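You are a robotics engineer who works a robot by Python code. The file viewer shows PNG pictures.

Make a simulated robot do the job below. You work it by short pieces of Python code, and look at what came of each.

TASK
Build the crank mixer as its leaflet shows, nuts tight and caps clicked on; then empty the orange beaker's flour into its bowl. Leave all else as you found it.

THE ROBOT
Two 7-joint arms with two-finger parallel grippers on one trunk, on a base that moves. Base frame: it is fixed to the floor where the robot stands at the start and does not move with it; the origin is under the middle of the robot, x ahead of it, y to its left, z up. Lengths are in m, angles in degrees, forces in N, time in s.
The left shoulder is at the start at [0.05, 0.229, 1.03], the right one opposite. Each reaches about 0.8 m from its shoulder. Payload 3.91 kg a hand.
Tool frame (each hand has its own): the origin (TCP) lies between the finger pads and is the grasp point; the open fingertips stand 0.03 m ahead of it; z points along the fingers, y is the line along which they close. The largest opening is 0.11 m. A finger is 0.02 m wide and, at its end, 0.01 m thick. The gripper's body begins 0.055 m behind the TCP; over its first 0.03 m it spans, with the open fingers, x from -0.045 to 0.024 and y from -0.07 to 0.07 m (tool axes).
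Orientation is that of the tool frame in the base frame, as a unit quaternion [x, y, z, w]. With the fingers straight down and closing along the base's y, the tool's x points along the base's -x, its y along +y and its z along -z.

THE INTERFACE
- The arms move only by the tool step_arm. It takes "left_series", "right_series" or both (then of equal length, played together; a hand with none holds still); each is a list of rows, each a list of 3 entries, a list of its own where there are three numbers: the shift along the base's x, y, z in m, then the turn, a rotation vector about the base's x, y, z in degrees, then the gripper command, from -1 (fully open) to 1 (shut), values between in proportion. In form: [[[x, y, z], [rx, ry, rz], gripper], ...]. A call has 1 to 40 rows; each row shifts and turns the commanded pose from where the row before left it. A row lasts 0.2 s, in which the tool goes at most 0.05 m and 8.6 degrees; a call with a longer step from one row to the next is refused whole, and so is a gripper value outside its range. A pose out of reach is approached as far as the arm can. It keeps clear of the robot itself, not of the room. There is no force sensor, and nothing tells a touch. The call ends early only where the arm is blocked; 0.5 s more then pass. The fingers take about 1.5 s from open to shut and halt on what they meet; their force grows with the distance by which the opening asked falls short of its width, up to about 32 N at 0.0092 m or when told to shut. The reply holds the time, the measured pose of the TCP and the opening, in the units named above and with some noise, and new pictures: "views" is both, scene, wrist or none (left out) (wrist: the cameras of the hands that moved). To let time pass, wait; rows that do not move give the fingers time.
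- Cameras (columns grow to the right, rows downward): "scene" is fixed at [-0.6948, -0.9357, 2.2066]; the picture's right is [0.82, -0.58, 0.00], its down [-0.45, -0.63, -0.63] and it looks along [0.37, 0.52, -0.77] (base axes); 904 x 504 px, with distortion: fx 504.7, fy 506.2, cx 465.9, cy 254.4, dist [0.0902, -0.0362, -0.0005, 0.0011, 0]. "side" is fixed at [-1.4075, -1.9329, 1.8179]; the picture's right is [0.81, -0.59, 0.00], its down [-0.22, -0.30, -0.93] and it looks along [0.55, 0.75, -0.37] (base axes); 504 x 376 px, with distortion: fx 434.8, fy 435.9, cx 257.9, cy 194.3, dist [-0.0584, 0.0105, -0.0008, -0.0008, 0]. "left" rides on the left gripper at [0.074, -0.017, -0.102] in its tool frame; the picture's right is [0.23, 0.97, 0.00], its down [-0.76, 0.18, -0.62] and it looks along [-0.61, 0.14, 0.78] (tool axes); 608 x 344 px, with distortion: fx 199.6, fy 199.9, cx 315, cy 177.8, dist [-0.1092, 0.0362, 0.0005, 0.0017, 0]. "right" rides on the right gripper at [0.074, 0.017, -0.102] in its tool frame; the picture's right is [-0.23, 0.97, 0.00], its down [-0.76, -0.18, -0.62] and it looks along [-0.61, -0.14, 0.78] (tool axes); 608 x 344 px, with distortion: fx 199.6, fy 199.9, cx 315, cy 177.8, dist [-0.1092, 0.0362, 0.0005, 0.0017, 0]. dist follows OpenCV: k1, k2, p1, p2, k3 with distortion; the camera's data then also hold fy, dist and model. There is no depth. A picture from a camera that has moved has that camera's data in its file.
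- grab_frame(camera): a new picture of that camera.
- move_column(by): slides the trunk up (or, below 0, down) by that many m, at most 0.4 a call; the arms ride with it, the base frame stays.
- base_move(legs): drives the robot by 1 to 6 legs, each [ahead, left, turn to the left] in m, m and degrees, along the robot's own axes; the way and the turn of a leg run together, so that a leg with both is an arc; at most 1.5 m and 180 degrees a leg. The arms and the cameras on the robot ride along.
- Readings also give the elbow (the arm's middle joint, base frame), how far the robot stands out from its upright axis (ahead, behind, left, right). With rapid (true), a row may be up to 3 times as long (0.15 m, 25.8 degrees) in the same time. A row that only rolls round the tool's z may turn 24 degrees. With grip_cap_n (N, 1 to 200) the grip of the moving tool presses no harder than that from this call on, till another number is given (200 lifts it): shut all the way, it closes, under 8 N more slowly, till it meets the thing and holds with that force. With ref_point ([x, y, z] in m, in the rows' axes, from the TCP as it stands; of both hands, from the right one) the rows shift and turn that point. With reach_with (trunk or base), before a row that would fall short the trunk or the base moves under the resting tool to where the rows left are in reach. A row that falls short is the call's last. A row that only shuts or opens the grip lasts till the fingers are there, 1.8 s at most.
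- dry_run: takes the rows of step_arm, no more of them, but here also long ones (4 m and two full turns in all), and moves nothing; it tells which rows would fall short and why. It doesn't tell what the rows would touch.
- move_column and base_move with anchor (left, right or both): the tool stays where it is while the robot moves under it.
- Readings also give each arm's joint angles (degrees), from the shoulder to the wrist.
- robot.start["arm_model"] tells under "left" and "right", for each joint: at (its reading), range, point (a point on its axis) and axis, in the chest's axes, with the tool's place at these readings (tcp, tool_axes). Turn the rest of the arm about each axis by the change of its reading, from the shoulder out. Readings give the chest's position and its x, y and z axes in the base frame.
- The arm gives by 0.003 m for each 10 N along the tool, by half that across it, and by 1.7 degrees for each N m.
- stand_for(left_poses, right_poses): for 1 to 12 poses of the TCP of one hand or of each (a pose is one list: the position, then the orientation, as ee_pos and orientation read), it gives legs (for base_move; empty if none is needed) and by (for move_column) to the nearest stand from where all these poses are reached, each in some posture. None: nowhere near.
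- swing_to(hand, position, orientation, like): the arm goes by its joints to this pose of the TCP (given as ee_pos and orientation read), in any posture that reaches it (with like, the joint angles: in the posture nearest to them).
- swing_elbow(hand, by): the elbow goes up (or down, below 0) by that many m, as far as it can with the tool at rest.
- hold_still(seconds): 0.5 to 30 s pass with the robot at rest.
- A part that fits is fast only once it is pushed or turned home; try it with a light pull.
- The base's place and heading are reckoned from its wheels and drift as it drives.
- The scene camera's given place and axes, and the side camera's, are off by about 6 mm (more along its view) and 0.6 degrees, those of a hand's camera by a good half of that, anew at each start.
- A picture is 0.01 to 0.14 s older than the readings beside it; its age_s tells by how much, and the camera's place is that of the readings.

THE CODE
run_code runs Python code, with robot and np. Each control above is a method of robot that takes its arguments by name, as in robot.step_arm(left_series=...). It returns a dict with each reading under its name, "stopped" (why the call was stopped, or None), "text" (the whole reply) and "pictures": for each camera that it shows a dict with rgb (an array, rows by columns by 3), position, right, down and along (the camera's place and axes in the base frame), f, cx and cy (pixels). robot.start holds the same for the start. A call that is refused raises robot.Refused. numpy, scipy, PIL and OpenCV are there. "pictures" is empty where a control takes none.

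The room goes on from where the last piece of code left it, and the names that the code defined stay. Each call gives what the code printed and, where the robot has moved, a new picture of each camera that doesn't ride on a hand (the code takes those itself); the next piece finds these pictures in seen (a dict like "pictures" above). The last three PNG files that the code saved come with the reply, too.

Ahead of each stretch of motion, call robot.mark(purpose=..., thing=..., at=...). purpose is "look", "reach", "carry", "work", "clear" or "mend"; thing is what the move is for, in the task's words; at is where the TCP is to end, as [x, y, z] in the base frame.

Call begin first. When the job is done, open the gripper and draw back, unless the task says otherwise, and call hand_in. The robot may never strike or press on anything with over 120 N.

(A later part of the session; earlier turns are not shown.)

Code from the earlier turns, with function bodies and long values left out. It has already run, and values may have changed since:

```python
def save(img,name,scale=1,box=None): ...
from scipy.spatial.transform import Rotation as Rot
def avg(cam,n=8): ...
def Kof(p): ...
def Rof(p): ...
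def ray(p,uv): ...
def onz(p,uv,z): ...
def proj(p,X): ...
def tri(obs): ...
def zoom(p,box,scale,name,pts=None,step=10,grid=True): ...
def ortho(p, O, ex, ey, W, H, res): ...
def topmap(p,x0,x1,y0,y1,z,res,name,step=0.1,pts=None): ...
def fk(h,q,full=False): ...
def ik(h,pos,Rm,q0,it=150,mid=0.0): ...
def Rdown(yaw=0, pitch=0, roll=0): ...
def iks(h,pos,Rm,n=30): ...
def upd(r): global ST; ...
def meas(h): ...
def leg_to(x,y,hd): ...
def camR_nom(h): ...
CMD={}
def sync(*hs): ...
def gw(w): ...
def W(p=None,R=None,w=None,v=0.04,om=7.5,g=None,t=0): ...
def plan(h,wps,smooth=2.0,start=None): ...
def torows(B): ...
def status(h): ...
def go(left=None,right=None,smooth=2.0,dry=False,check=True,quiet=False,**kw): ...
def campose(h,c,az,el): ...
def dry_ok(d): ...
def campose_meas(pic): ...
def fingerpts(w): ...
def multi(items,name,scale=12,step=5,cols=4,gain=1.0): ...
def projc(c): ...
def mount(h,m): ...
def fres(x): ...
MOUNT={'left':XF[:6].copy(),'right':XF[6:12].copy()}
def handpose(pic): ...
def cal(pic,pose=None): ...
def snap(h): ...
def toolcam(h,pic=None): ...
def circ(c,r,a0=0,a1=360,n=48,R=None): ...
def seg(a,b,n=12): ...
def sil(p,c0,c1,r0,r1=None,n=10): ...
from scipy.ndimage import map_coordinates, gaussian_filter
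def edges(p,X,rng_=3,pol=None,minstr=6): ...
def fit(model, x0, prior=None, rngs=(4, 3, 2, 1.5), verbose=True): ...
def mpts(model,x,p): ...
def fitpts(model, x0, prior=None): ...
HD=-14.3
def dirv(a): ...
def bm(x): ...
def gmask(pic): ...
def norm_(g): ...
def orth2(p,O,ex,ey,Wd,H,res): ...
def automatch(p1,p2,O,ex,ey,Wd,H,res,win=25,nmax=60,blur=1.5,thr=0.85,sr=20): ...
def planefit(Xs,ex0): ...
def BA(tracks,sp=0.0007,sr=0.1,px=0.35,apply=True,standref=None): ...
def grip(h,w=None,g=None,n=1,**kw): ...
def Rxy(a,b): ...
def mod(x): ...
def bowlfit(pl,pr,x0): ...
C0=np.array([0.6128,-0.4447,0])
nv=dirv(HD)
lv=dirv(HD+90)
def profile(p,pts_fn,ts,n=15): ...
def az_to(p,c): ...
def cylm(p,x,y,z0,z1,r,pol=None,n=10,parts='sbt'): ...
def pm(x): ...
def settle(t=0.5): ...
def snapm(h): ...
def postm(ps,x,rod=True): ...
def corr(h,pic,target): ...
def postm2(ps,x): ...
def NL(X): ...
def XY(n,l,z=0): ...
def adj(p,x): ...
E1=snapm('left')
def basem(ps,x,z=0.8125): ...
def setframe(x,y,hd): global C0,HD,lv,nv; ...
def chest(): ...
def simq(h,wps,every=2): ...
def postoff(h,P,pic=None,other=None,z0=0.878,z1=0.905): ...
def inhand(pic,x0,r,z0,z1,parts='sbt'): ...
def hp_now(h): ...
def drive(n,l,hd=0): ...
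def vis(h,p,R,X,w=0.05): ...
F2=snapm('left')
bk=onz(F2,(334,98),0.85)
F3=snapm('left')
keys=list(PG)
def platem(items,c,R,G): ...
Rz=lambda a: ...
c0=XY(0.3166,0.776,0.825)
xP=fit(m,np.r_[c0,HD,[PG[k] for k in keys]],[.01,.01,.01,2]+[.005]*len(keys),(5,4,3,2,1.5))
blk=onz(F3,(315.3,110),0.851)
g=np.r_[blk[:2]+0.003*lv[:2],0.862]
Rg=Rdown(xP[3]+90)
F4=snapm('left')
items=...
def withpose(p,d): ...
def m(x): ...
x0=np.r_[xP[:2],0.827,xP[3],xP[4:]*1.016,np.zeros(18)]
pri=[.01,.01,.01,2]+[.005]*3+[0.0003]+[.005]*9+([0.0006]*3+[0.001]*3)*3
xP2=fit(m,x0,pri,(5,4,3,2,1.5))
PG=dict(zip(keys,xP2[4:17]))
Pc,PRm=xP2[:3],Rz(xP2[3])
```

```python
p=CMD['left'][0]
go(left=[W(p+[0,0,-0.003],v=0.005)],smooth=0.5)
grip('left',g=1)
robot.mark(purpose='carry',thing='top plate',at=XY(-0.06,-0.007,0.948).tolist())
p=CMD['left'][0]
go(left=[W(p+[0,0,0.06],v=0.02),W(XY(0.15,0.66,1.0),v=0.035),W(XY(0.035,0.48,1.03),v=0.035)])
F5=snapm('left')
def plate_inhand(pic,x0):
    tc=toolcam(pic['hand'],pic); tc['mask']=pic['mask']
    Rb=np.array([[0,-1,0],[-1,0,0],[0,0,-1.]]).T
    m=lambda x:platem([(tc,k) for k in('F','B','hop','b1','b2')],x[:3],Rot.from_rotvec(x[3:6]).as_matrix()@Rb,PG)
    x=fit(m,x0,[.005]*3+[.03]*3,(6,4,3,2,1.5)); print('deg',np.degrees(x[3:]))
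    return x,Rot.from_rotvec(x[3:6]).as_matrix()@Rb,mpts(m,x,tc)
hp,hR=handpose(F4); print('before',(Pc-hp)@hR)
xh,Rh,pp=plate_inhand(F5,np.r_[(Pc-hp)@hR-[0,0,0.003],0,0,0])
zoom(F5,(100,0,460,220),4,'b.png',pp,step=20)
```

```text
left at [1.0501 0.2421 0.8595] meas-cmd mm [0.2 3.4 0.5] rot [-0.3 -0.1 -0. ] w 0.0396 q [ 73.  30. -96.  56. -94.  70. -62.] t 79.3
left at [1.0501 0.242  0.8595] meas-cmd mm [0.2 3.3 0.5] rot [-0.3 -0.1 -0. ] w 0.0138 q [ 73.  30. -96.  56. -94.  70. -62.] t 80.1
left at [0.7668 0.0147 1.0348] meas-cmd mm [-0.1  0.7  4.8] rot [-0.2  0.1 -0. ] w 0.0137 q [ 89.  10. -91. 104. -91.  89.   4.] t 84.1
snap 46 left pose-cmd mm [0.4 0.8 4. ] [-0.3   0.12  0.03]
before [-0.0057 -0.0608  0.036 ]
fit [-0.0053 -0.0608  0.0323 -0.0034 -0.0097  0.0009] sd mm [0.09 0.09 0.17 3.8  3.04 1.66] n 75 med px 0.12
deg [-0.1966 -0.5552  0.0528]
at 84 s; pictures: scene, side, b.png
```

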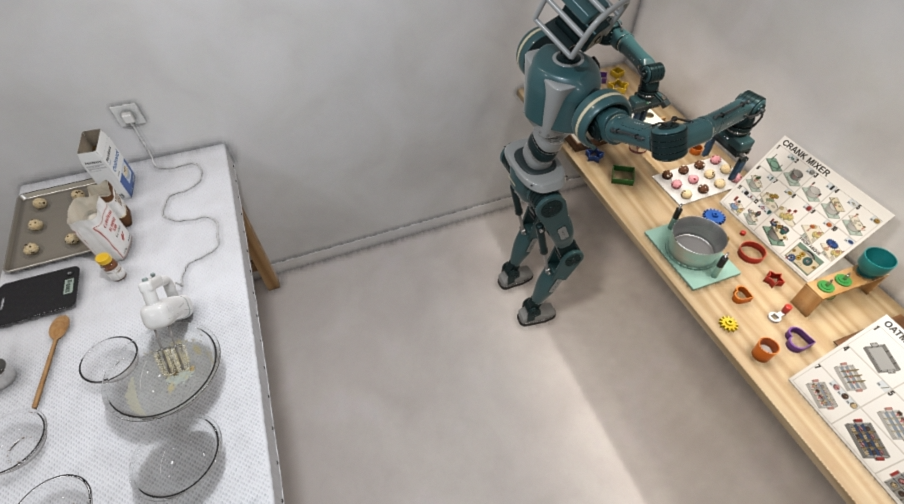

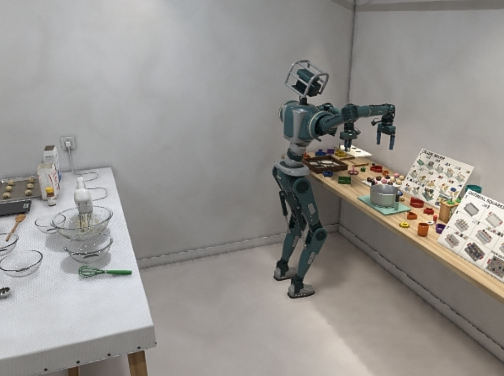

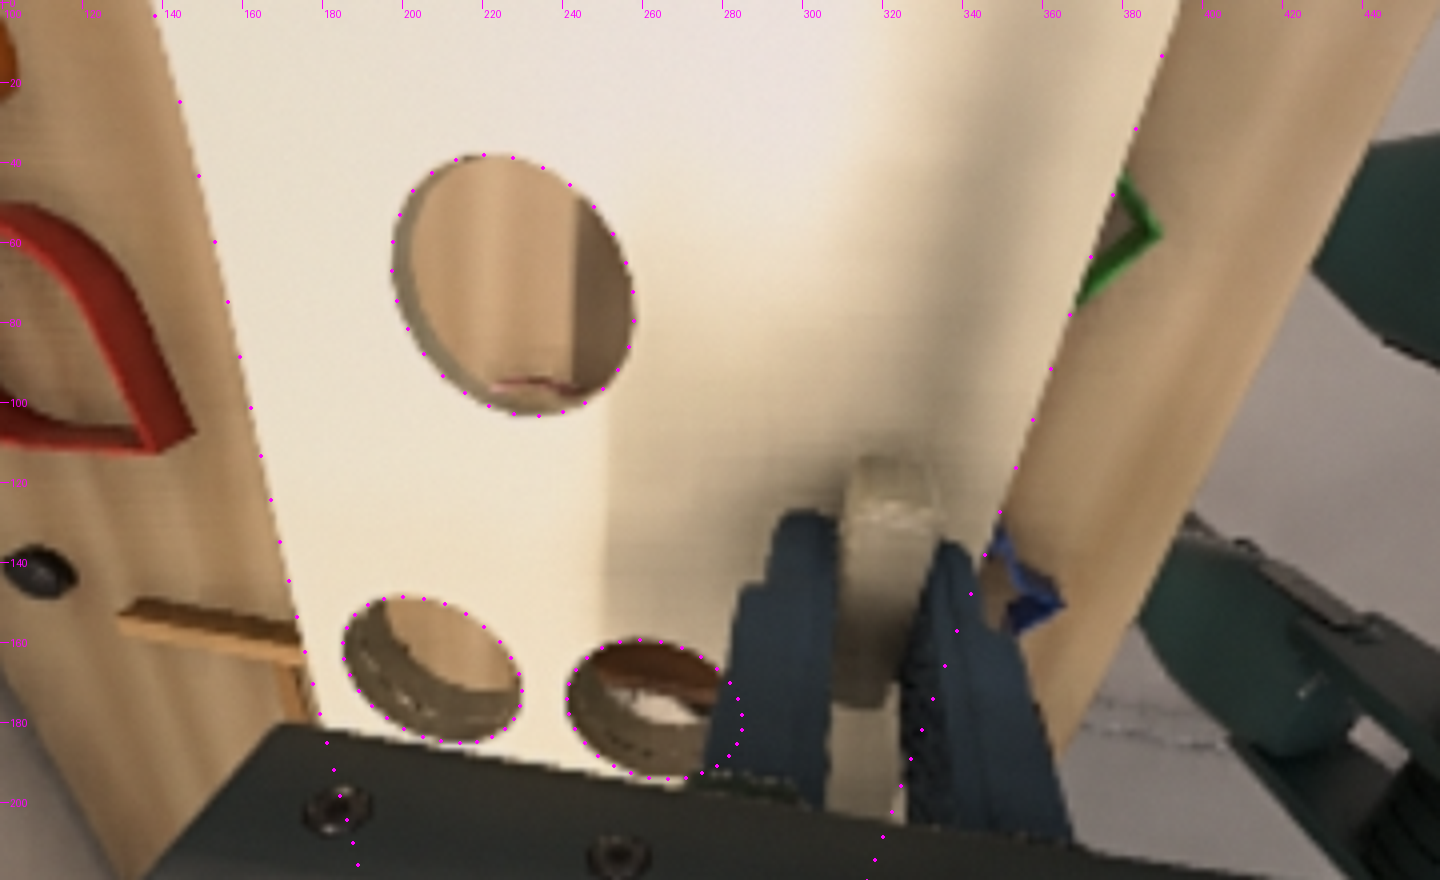

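```python
drive(-0.42,0.03)
G1=snapm('left');G1r=snapm('right')
save(G1['rgb'],'l.png',2.5,(0,0,608,240));save(G1r['rgb'],'r.png',2.5,(0,0,608,240))
go(right=[W(XY(-0.02,-0.27,1.0),Rdown(HD),w=0.045)],dry=True)
```

```text
base [0.2192, -0.3134, -13.5] [-0.4165  0.0291  0.    ] t 89.0
left at [ 0.5548 -0.437   1.0331] meas-cmd mm [-0.6  1.3  3.1] rot [-0.2  0.1  0. ] w 0.0137 q [ 89.  10. -91. 104. -91.  89.   4.] t 89.0
right at [ 0.4319 -0.8347  1.1719] meas-cmd mm [ 0.4 -3.6  0.3] rot [-0.1 -0.1  0.2] w 0.1104 q [ 14. 116.  -9. 110. 115. -87.  14.] t 89.0
snap 47 left pose-cmd mm [0.3 1.  2.9] [-0.3   0.12  0.02]
snap 48 right pose-cmd mm [ 0.7 -2.8 -0.4] [-0.13 -0.02  0.15]
8 rows; every row is in reach
at 89 s; pictures: scene, side, l.png, r.png
```

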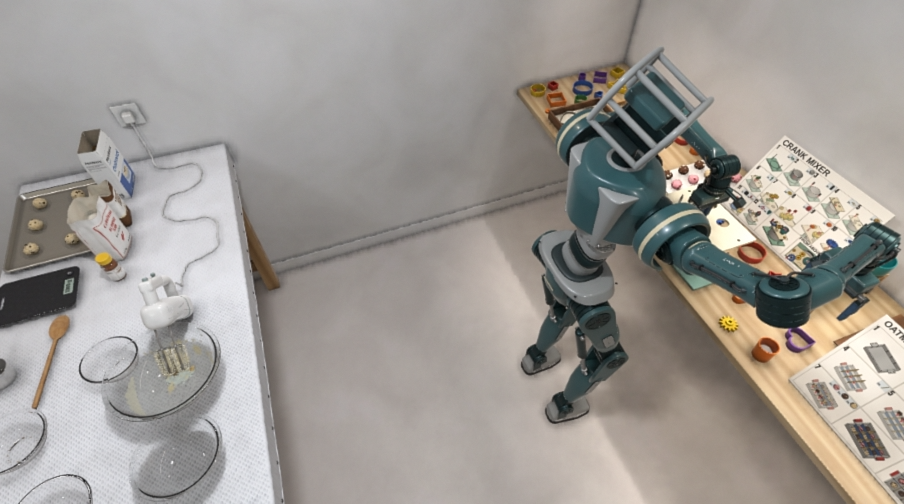

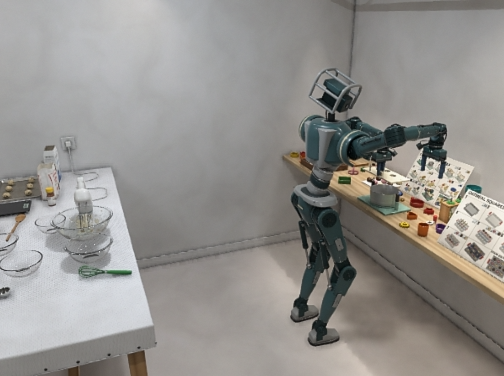

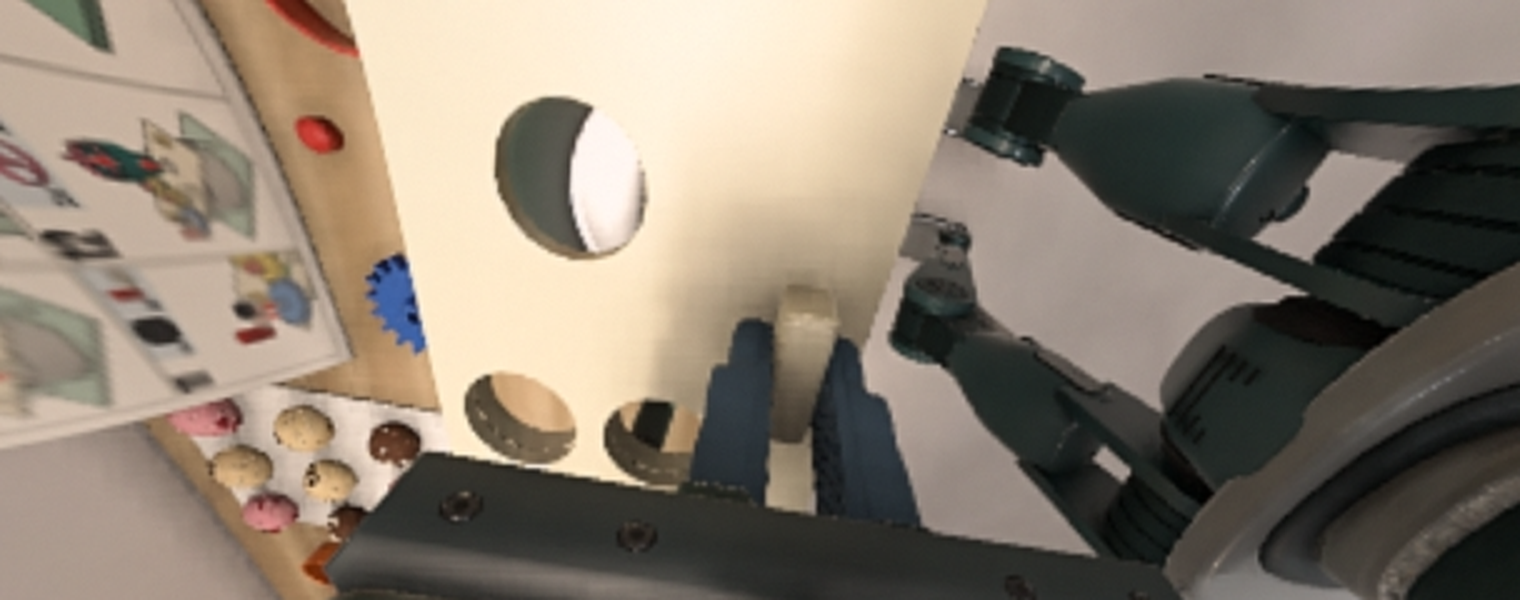

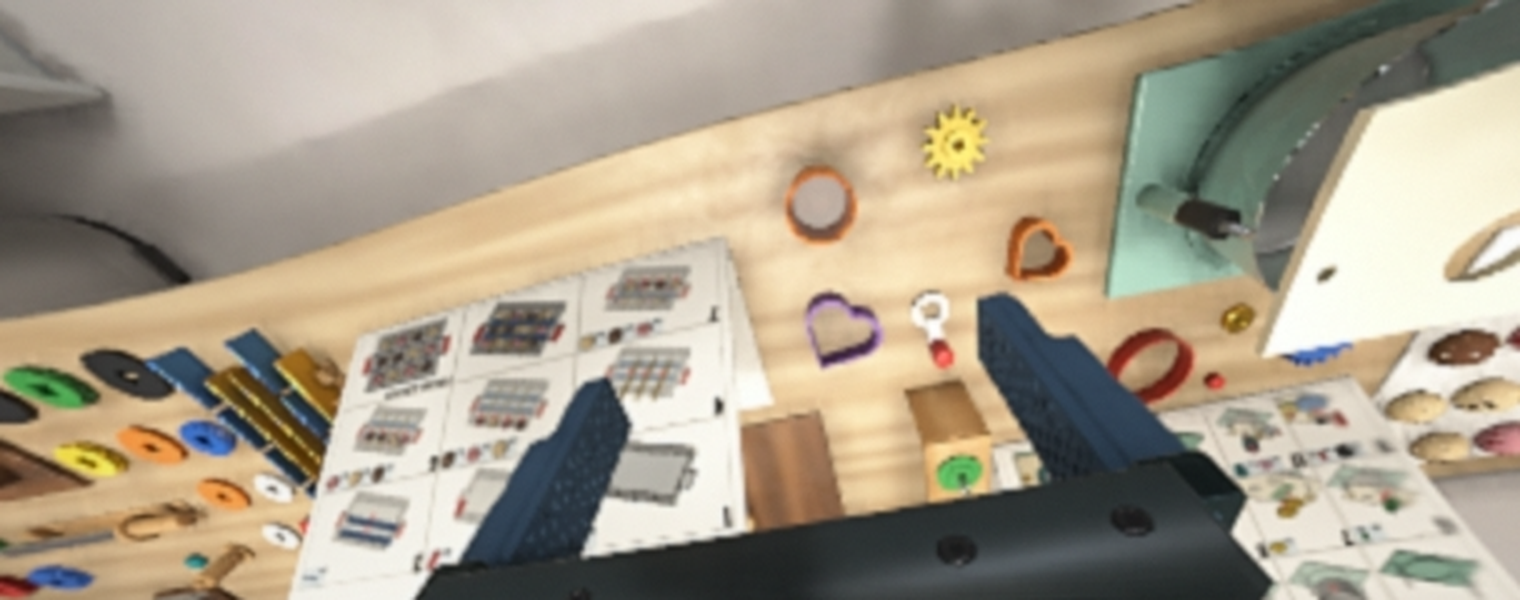

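```python
def spm(p,x,y,rod=True,col=True):
    out=cylm(p,x,y,0.868,0.909,0.0106,parts='sb')
    if col: out+=cylm(p,x,y,0.8156,0.868,0.0104,parts='sb')
    if rod: out+=[(p,s_) for s_ in sil(p,[x,y,0.922],[x,y,0.934],0.0037,n=6)]
    return out
def mixm(x,edges_,posts):
    out=basem(edges_,x)
    for p,s,kw in posts:
        P=np.array([x[0],x[1],0])+s*0.118*dirv(x[2]+90); out+=spm(p,P[0],P[1],**kw)
    return out
ps=[(G1r,'F',0.03,0.6),(G1r,'R',0.03,0.97),(G1r,'B',0.03,0.25)]
m=lambda x:mixm(x,ps,[(G1r,-1,{})])
xb=fit(m,[C0[0],C0[1],HD],[.02,.02,2],(6,4,3,2,1.5)); setframe(*xb)
xh,Rh,pp=plate_inhand(G1,xh)
def plate_target(ztop):
    Rt=Rz(HD)@Rh.T; return np.r_[C0[:2],ztop]-Rt@xh[:3],Rt
pt,Rt=plate_target(0.937+0.008+0.006)
hp,hR=handpose(G1); print('move',(pt-hp)*1000,Rot.from_matrix(Rt@hR.T).as_rotvec(degrees=True))
Rc=Rt@hR.T@CMD['left'][1]
tl=CMD['left'][0]+pt-hp+[0,0,0.003]
go(left=[W(tl+[0,0,0.015],Rc,v=0.012),W(tl,v=0.005)],right=[W(XY(-0.02,-0.27,1.02),Rdown(HD),w=0.045,v=0.03)])
G2=snapm('left');G2r=snapm('right')
save(G2['rgb'],'l.png',2.5,(0,0,608,240));save(G2r['rgb'],'r.png',2.5,(0,0,608,240))
```

```text
fit [  0.6132  -0.4429 -13.7689] sd mm [  0.33   0.23 185.65] n 128 med px 0.36
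fit [-0.0055 -0.0608  0.0324 -0.     -0.0071  0.0026] sd mm [0.1  0.09 0.18 3.97 3.17 1.74] n 75 med px 0.13
deg [-0.0029 -0.4077  0.1512]
move [ -2.8781   3.5358 -49.3722] [-0.0944 -0.0216  0.1754]
left at [ 0.5532 -0.4332  0.9865] meas-cmd mm [0.7 1.5 2.9] rot [-0.1  0.1 -0.2] w 0.0137 q [ 85.  10. -96. 104. -97.  85.   5.] t 91.6
right at [ 0.5293 -0.7034  1.0193] meas-cmd mm [-0.2 -3.  -0.7] rot [-0.  -0.2  0.1] w 0.0445 q [-41. 132.  21. 117. 109. -54.  43.] t 91.6
snap 49 left pose-cmd mm [0.6 1.1 3.4] [-0.21  0.14 -0.12]
snap 50 right pose-cmd mm [ 0.7 -2.8 -0.2] [-0.04 -0.23  0.09]
at 92 s; pictures: scene, side, l.png, r.png
```

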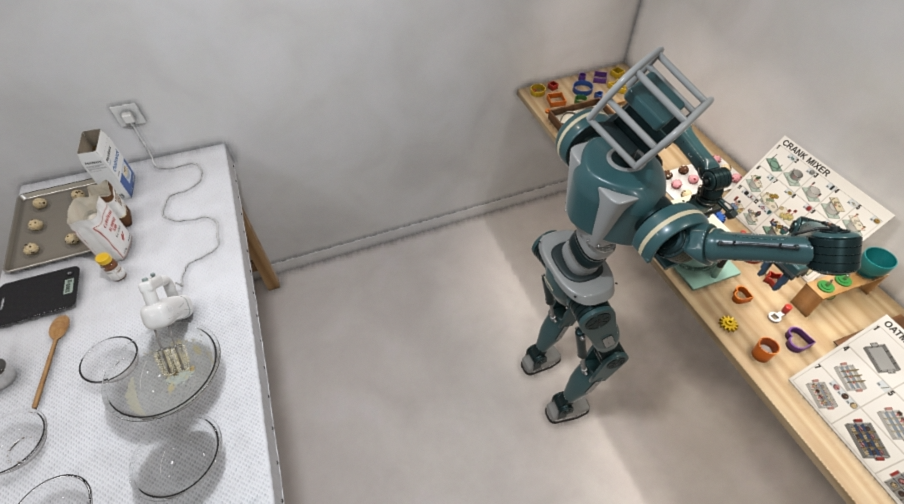

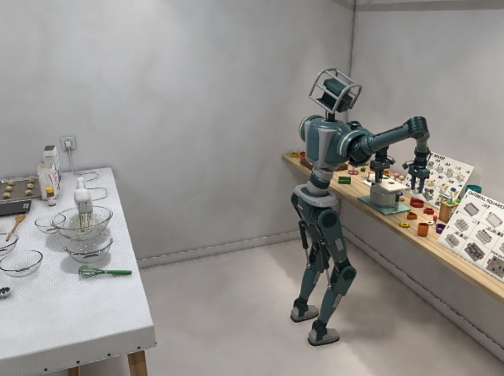

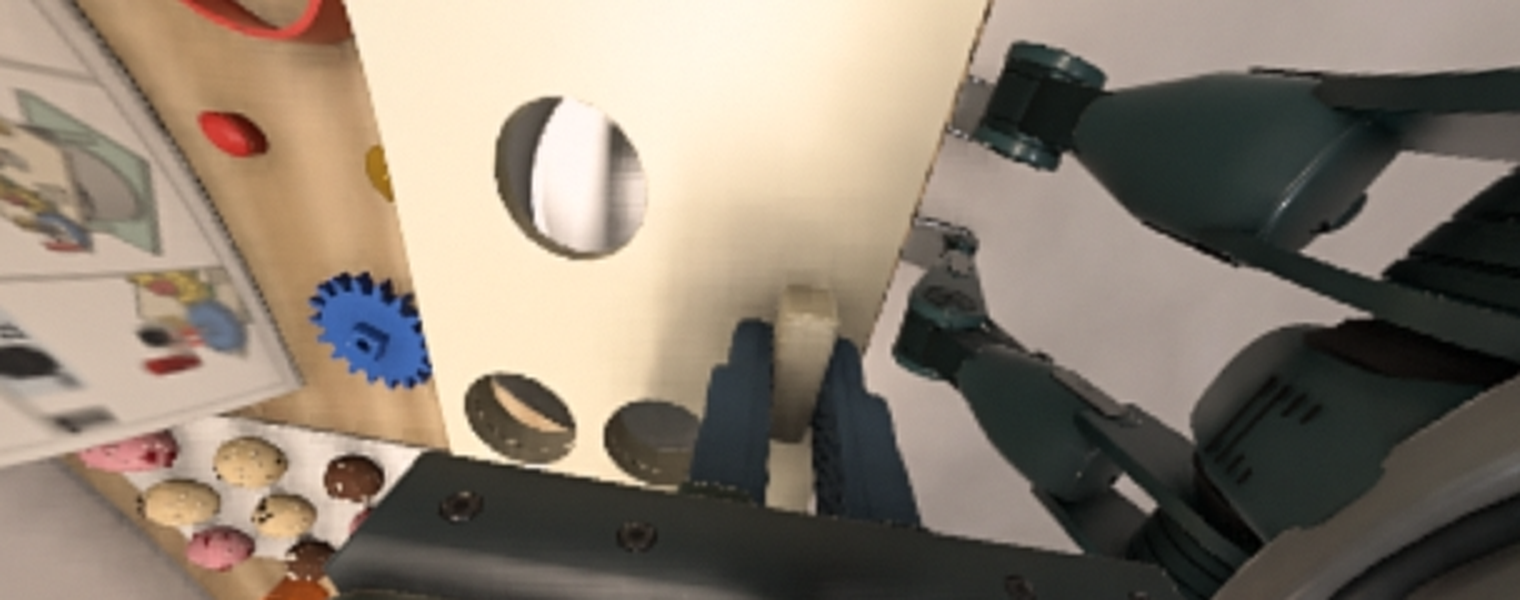

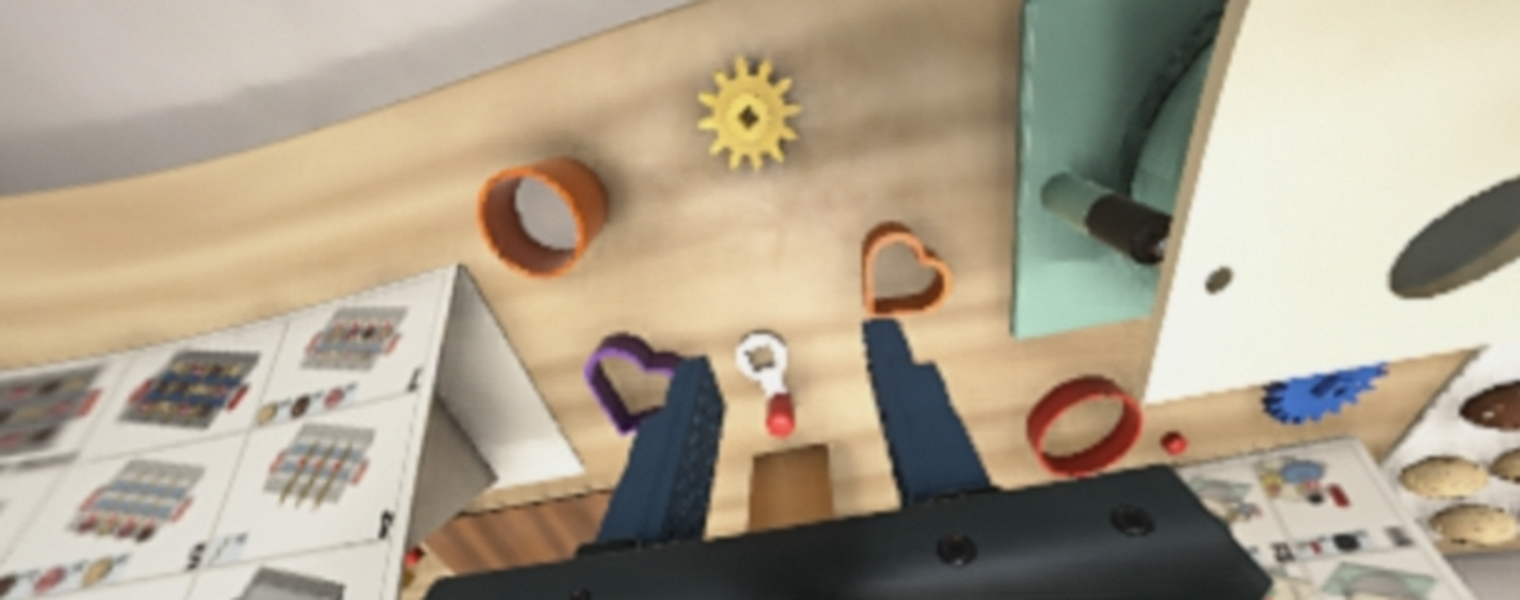

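```python
Rb=np.array([[0,-1,0],[-1,0,0],[0,0,-1.]]).T
def ensure_sm(*ps):
    for p in ps:
        if 'sm' not in p: p['sm']=gaussian_filter(p['rgb'].astype(float),(0.5,0.5,0))
def handw(p,d):
    # picture with its hand pose perturbed by d (shift, turn about the TCP)
    hp,hR=handpose(p); dR=Rot.from_rotvec(d[3:6]).as_matrix(); hp2=hp+d[:3]; hR2=dR@hR
    t,Rc=mount(p['hand'],MOUNT[p['hand']]); q=dict(p); q['position']=hp2+hR2@t; q['right'],q['down'],q['along']=(hR2@Rc).T; q['pose']=(hp2,hR2)
    return q
def platejoint(pairs,show=True):
    flat=[p for pr in pairs for p in pr[:2]]; ensure_sm(*flat)
    def parts(x):
        out=[];info=[]
        for i,(pl,pr,be,posts,pi) in enumerate(pairs):
            ql=handw(pl,x[9+12*i:15+12*i]);qr=handw(pr,x[15+12*i:21+12*i]); hp,hR=ql['pose']
            c=hp+hR@x[3:6]; R=hR@Rot.from_rotvec(x[6:9]).as_matrix()@Rb
            out+=platem([(ql,k) for k in('F','B','hop','b1','b2')]+[(qr,)+it for it in pi],c,R,PG)
            out+=mixm(x[:3],[(qr,)+e for e in be],[(qr,-1,posts)])
            if pl is G1:
                P=np.array([x[0],x[1],0])+0.118*dirv(x[2]+90); out+=[(ql,s_) for s_ in sil(ql,[P[0],P[1],0.888],[P[0],P[1],0.904],0.0106)]
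            info.append((c,R,ql,qr))
        return out,info
    x0=np.r_[C0[:2],HD,xh,np.zeros(12*len(pairs))]
    x=fit(lambda x:parts(x)[0],x0,[.005,.005,1]+[.001]*3+[.01]*3+([.0006]*3+[.0012]*3)*2*len(pairs),(4,3,2,1.5),verbose=False)
    out,info=parts(x); c,R,ql,qr=info[-1]
    print('mixer',x[:3],'inhand',x[3:9]); n=dirv(x[2]);l=dirv(x[2]+90)
    errs=[]
    for s in(-1,1):
        hole=c+R@[0,s*0.118,-0.007]; P=np.array([x[0],x[1],0.937])+s*0.118*l
        e=P-hole; errs.append(e); print('post-hole',s,'n %.1f l %.1f z %.1f'%(e@n*1000,e@l*1000,e[2]*1000))
    print('plate tilt',Rot.from_matrix(R@Rz(x[2]).T).as_rotvec(degrees=True))
    if show:
        zoom(qr,(395,0,608,175),6.5,'a.png',np.vstack([proj(qr,o[1]).reshape(-1,2) for o in out if o[0] is qr]))
        ql=info[0][2]; zoom(ql,(230,145,300,200),10,'b.png',np.vstack([proj(ql,o[1]).reshape(-1,2) for o in out if o[0] is ql]))
    return x,errs
pairs=[(G1,G1r,[('F',0.03,0.6),('R',0.03,0.97),('B',0.03,0.25)],{},[('F',0.02,0.3),('R',),('B',0.02,0.35),('hR',),('hop',)]),
       (G2,G2r,[('R',0.1,0.97),('B',0.03,0.28)],dict(rod=False),[('R',),('B',0.02,0.5),('hR',),('hop',)])]
xj,errs=platejoint(pairs)
```

```text
mixer [  0.6138  -0.4417 -14.1287] inhand [-0.0054 -0.0608  0.0323 -0.0001 -0.0094  0.0016]
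post-hole -1 n -0.4 l 2.5 z -9.3
post-hole 1 n 0.7 l 2.5 z -10.2
plate tilt [0.2278 0.0268 0.2613]
at 92 s; pictures: a.png, b.png
```

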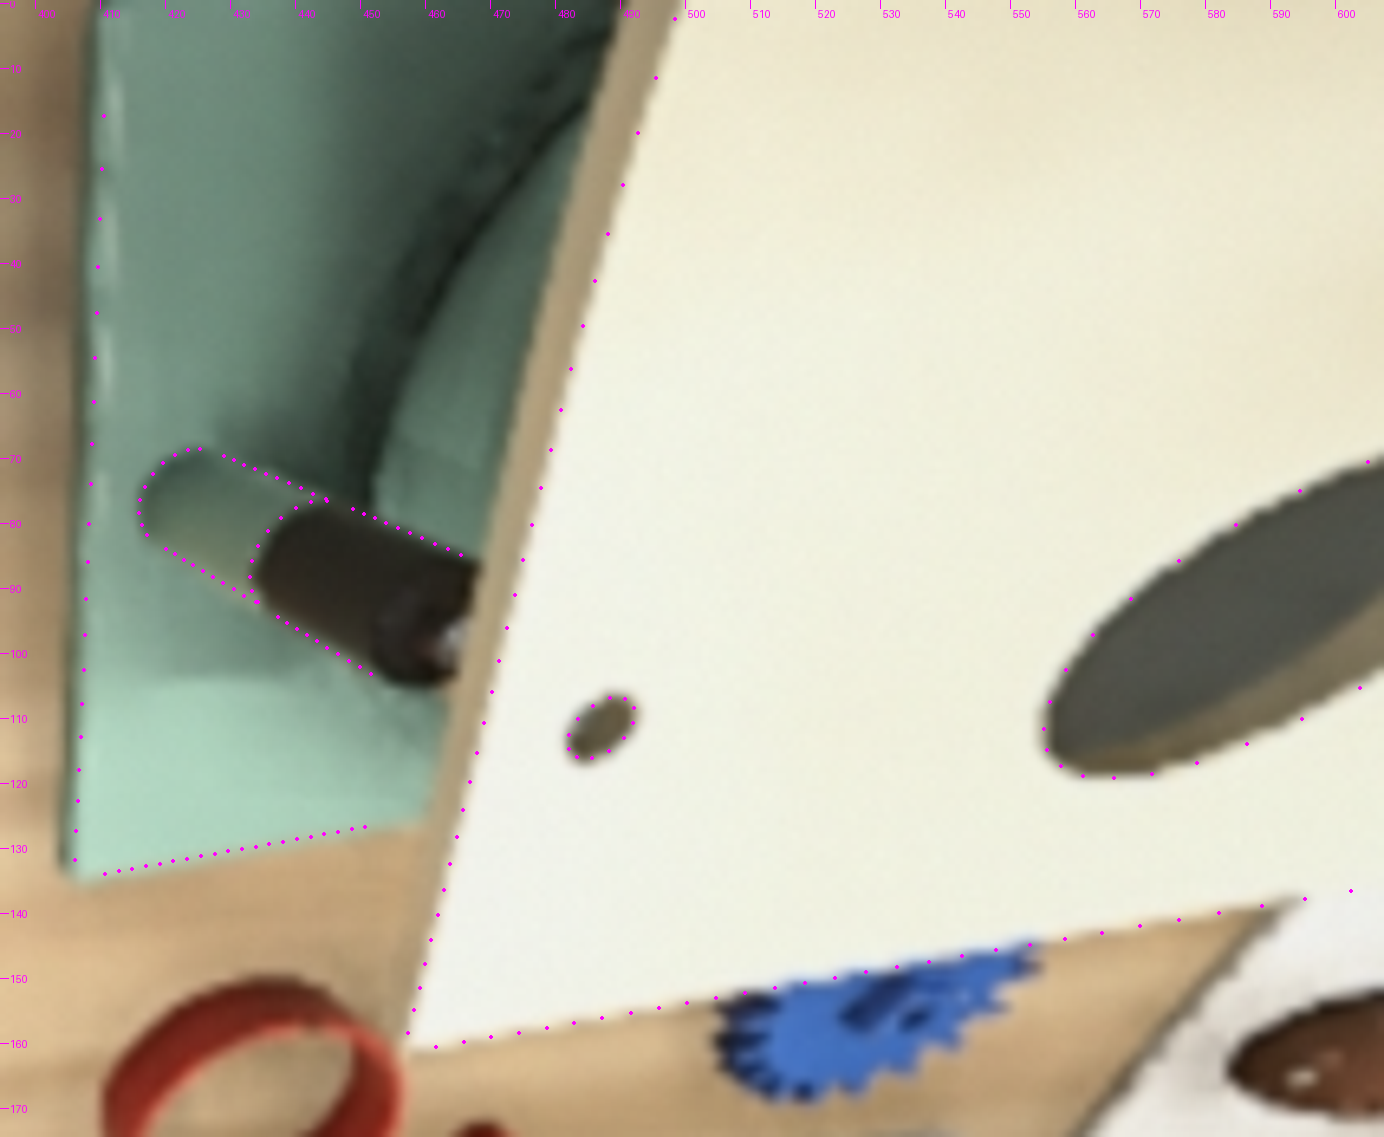

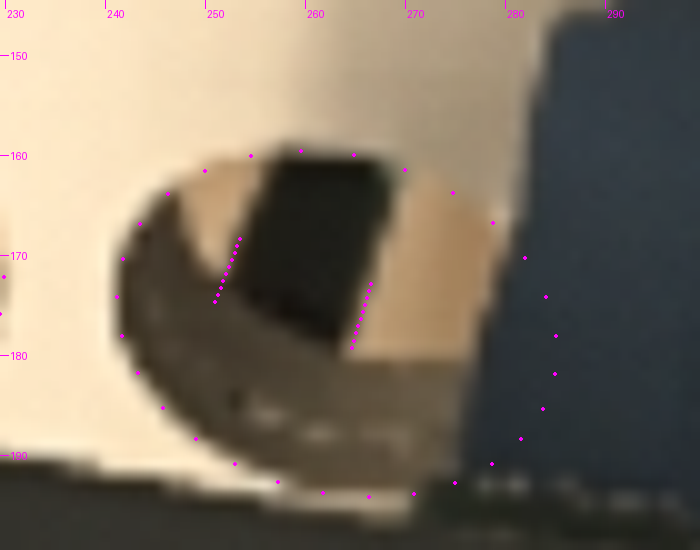

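```python
p,R=CMD['left']
go(left=[W(p+lv*0.0028+nv*0.0002+[0,0,-0.006],Rz(-0.26)@R,v=0.002)],smooth=0.5)
G3=snapm('left');G3r=snapm('right')
pairs=pairs[:1]+[(G3,G3r,[('R',0.1,0.97),('B',0.03,0.25)],dict(rod=False),[('R',),('B',0.02,0.5),('hR',),('hop',)])]
xj,errs=platejoint(pairs)
```

```text
left at [ 0.5531 -0.4295  0.9805] meas-cmd mm [-0.2  2.5  2.9] rot [-0.1  0.1  0.1] w 0.0137 q [ 84.  11. -96. 105. -97.  84.   4.] t 92.8
snap 51 left pose-cmd mm [0.8 1.6 3.4] [-0.2   0.14  0.14]
snap 52 right pose-cmd mm [ 0.7 -3.  -0.2] [-0.04 -0.22  0.08]
mixer [  0.6137  -0.442  -14.1243] inhand [-0.0054 -0.0608  0.0323  0.0002 -0.0087  0.0017]
post-hole -1 n -0.8 l -1.6 z -3.8
post-hole 1 n 0.3 l -1.6 z -4.5
plate tilt [0.1831 0.0049 0.272 ]
at 93 s; pictures: scene, side, a.png, b.png
```

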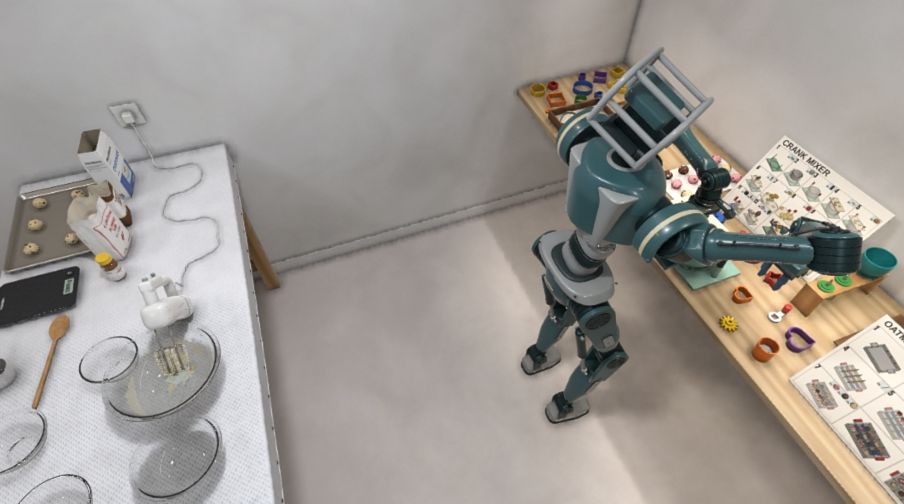

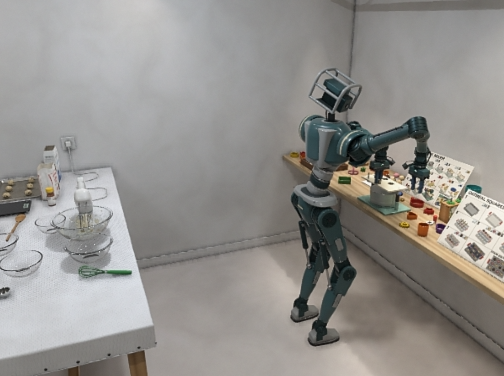

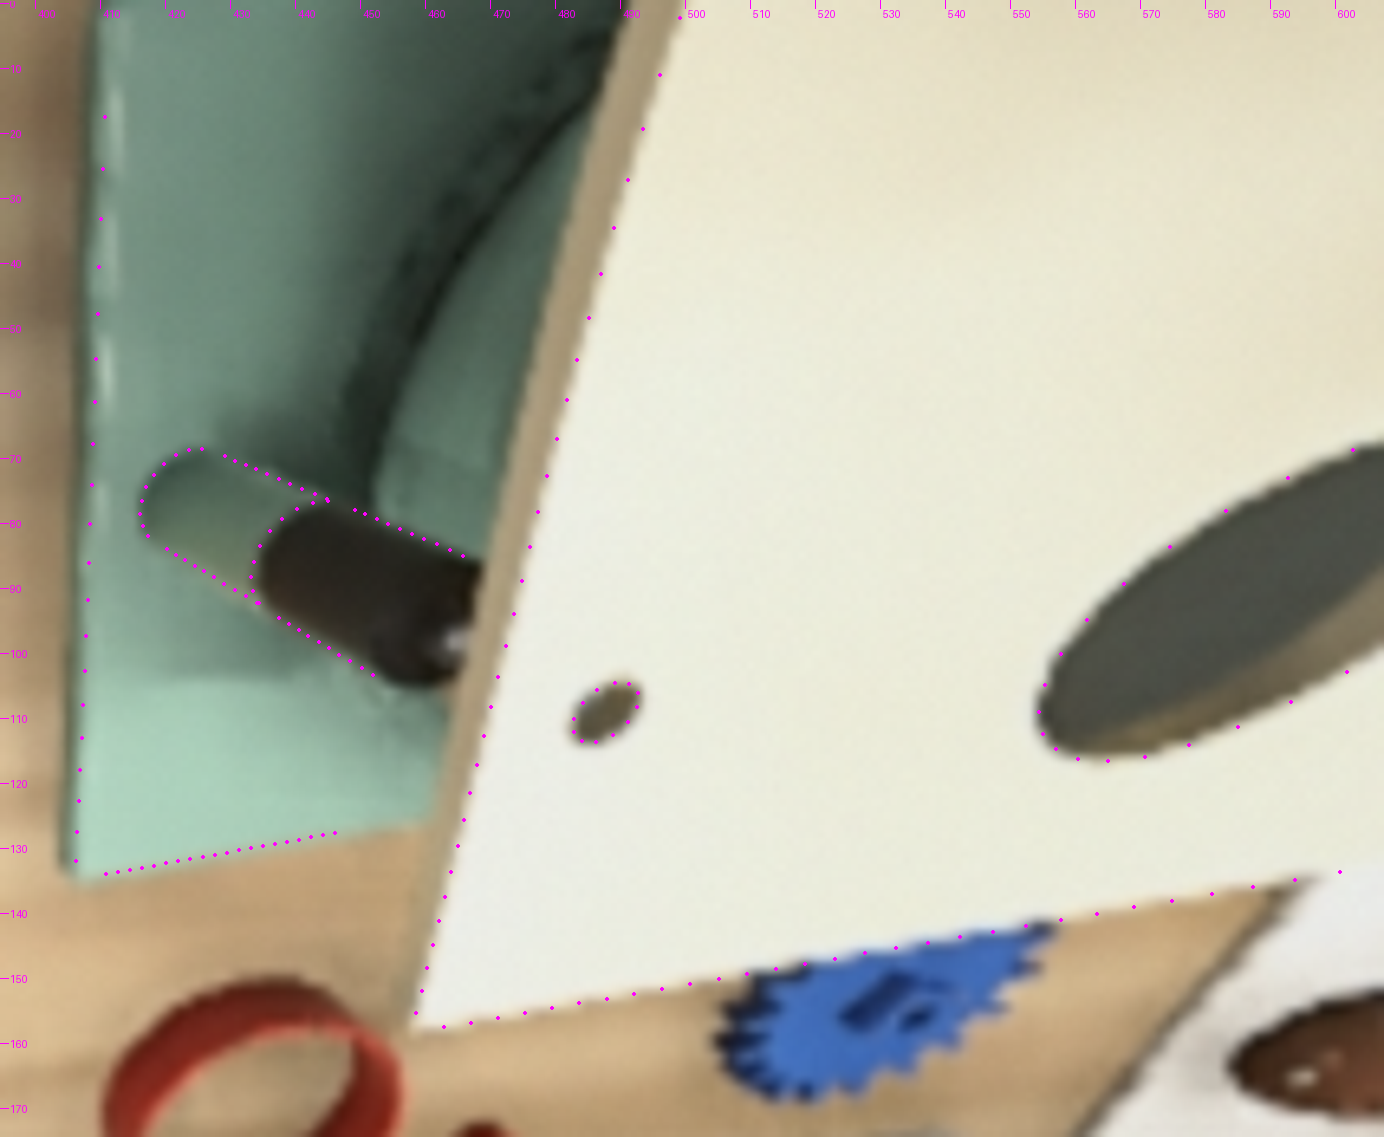

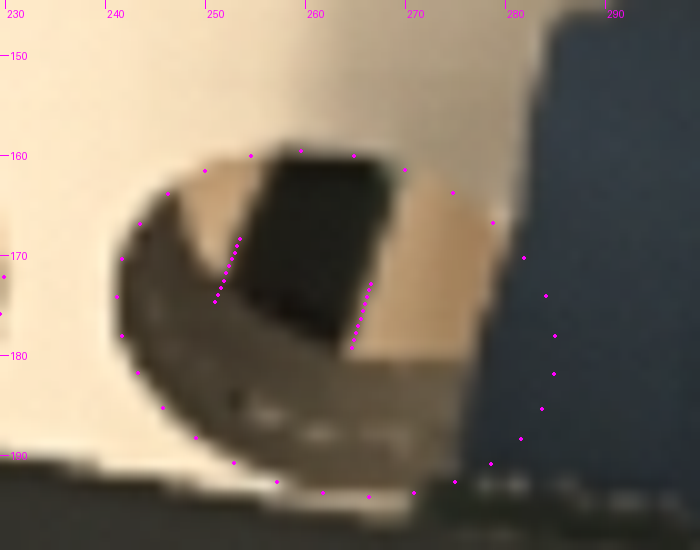

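```python
p,R=CMD['left']
go(left=[W(p-lv*0.002-nv*0.0002+[0,0,-0.002],Rz(-0.25)@R,v=0.0015),W(p-lv*0.0022-nv*0.0002+[0,0,-0.009],v=0.002)],smooth=0.5)
G4=snapm('left');G4r=snapm('right')
pairs=pairs[:1]+[(G4,G4r,[('R',0.1,0.97),('B',0.03,0.25)],dict(rod=False),[('R',),('B',0.02,0.5),('hR',),('hop',)])]
xj,errs=platejoint(pairs,show=False)
zoom(G4r,(410,60,520,140),9,'a.png')
```

```text
left at [ 0.5512 -0.4328  0.9716] meas-cmd mm [-1.4  1.3  3. ] rot [-0.2 -0.   0.2] w 0.0137 q [ 83.  10. -97. 104. -98.  84.   4.] t 94.3
snap 53 left pose-cmd mm [0.  1.1 3. ] [-0.17 -0.04  0.25]
snap 54 right pose-cmd mm [ 0.8 -2.7 -0.2] [-0.05 -0.21  0.09]
mixer [  0.6135  -0.4421 -14.1516] inhand [-0.0054 -0.0608  0.0324  0.0012 -0.0085  0.0017]
post-hole -1 n -0.1 l 0.9 z 5.4
post-hole 1 n 0.5 l 0.9 z 4.4
plate tilt [ 0.1815 -0.2414  0.156 ]
at 94 s; pictures: scene, side, a.png
```

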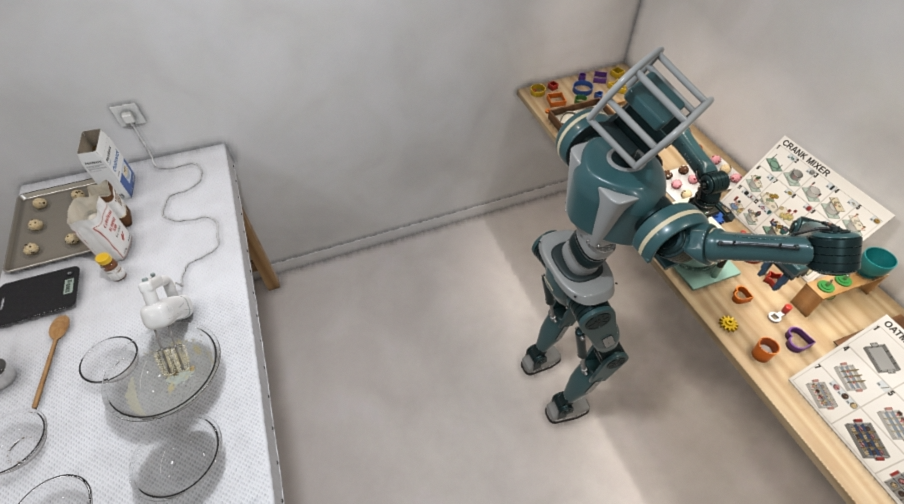

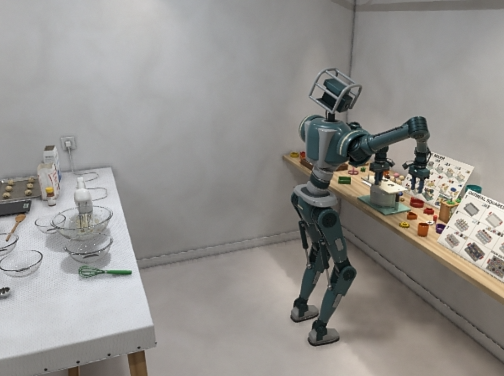

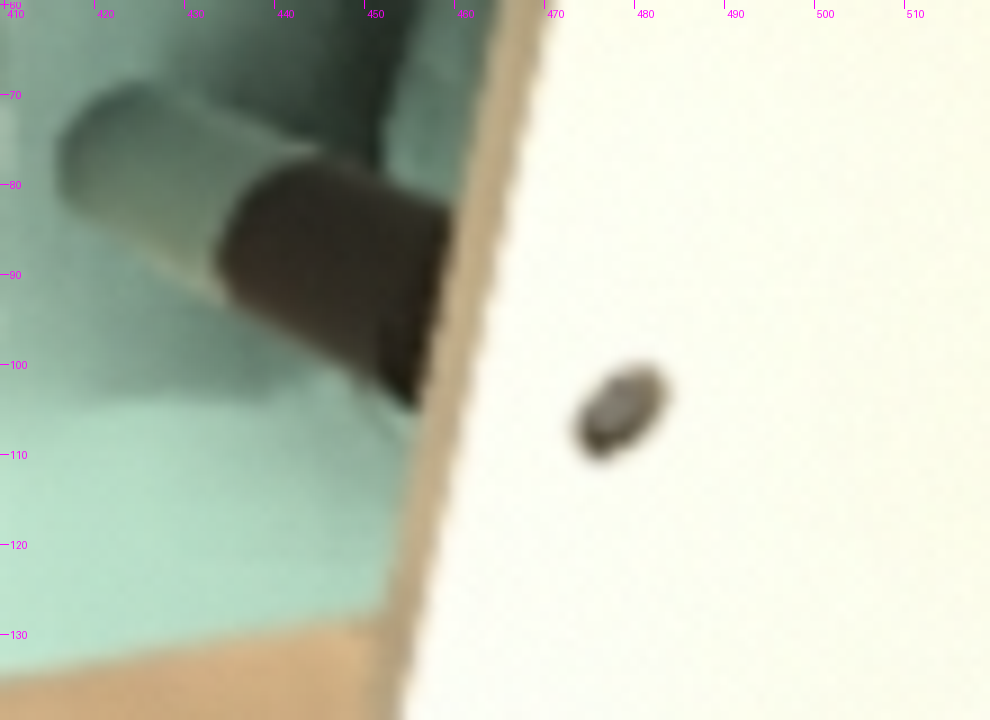

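```python
p,R=CMD['left']
go(left=[W(p+lv*0.0004+[0,0,-0.0235],v=0.006)],smooth=1)
G5=snapm('left');G5r=snapm('right')
pairs=pairs[:1]+[(G5,G5r,[('R',0.1,0.97),('B',0.03,0.15)],dict(rod=False),[('R',),('B',0.02,0.5),('hop',)])]
xj,errs=platejoint(pairs,show=False)
zoom(G5r,(400,50,520,140),9,'a.png')
```

```text
left at [ 0.5507 -0.4308  0.9566] meas-cmd mm [-2.   2.9 11.5] rot [-0.7 -1.6 -0.1] w 0.0137 q [  82.   10.  -99.  104. -102.   82.    5.] t 95.8
snap 55 left pose-cmd mm [-0.8  2.9 11.3] [-0.66 -1.65  0.01]
snap 56 right pose-cmd mm [-0.1 -2.9 -0. ] [-0.05 -0.24  0.07]
mixer [  0.6137  -0.4416 -14.0567] inhand [-0.0055 -0.0609  0.0317  0.0099 -0.0077  0.0008]
post-hole -1 n 0.0 l 1.0 z 18.0
post-hole 1 n -0.4 l 1.0 z 17.5
plate tilt [-0.469  -2.3555 -0.1022]
at 96 s; pictures: scene, side, a.png
```

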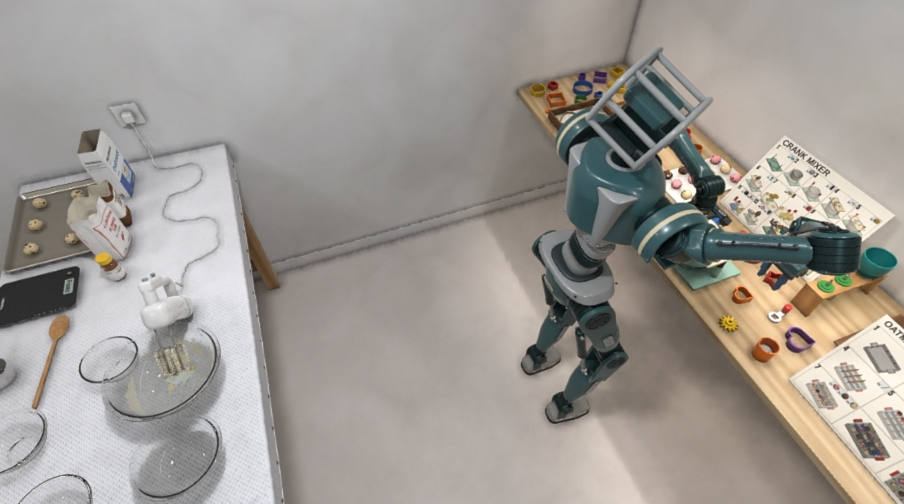

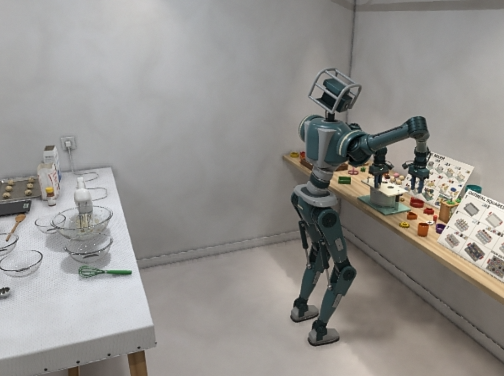

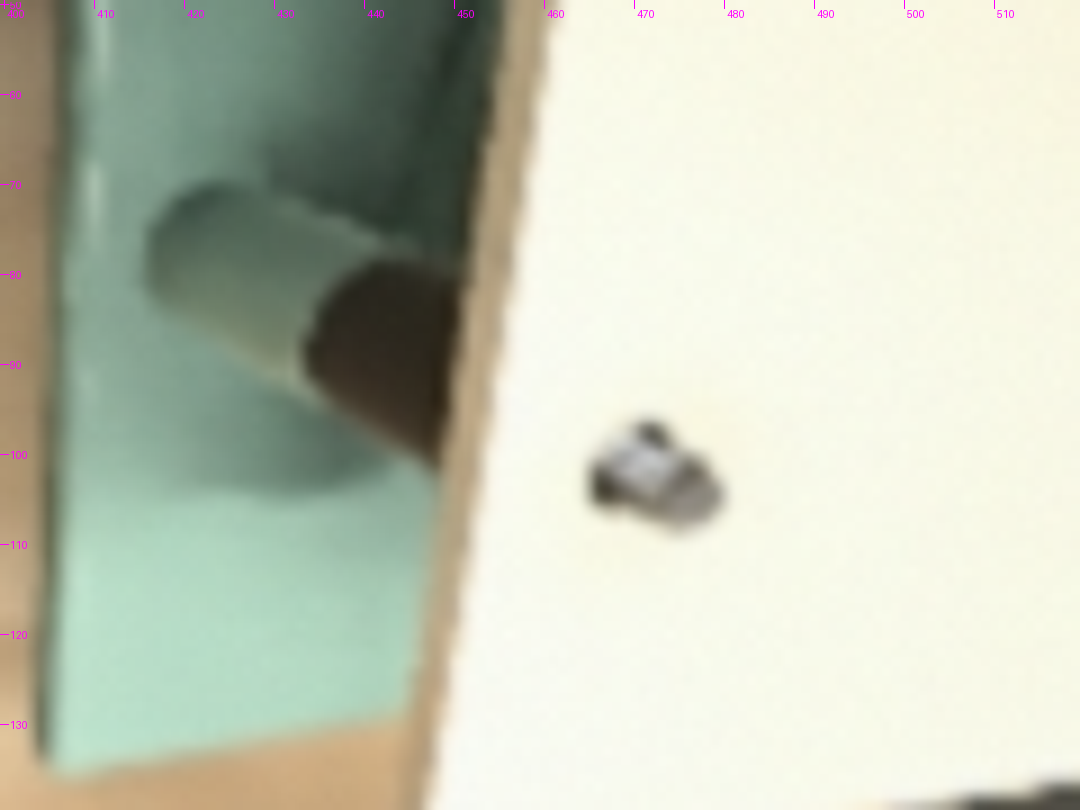

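```python
setframe(0.6136,-0.4420,-14.12)
PRr=XY(0,-0.118)
def zaxis(p,P,zs): return proj(p,[[P[0],P[1],z] for z in zs])
multi([(G1r,(450,65,510,105),np.vstack([proj(G1r,circ([PRr[0],PRr[1],z],0.0106,n=24)) for z in(0.909,)]+[zaxis(G1r,PRr,[0.937])])),
       (G2r,(425,70,485,110),np.vstack([proj(G2r,circ([PRr[0],PRr[1],z],0.0106,n=24)) for z in(0.909,)])),
       (G5r,(425,70,485,110),np.vstack([proj(G5r,circ([PRr[0],PRr[1],z],0.0106,n=24)) for z in(0.868,)]+[zaxis(G5r,PRr,[0.916,0.926,0.937])])),
       (G1r,(495,95,555,135))],'a.png',12,cols=2,gain=1.6)
multi([(E1,(470,185,608,260))],'b.png',10,step=10)
zoom(avg('side',1),(355,165,415,220),16,'c.png')
```

```text
at 96 s; pictures: a.png, b.png, c.png
```

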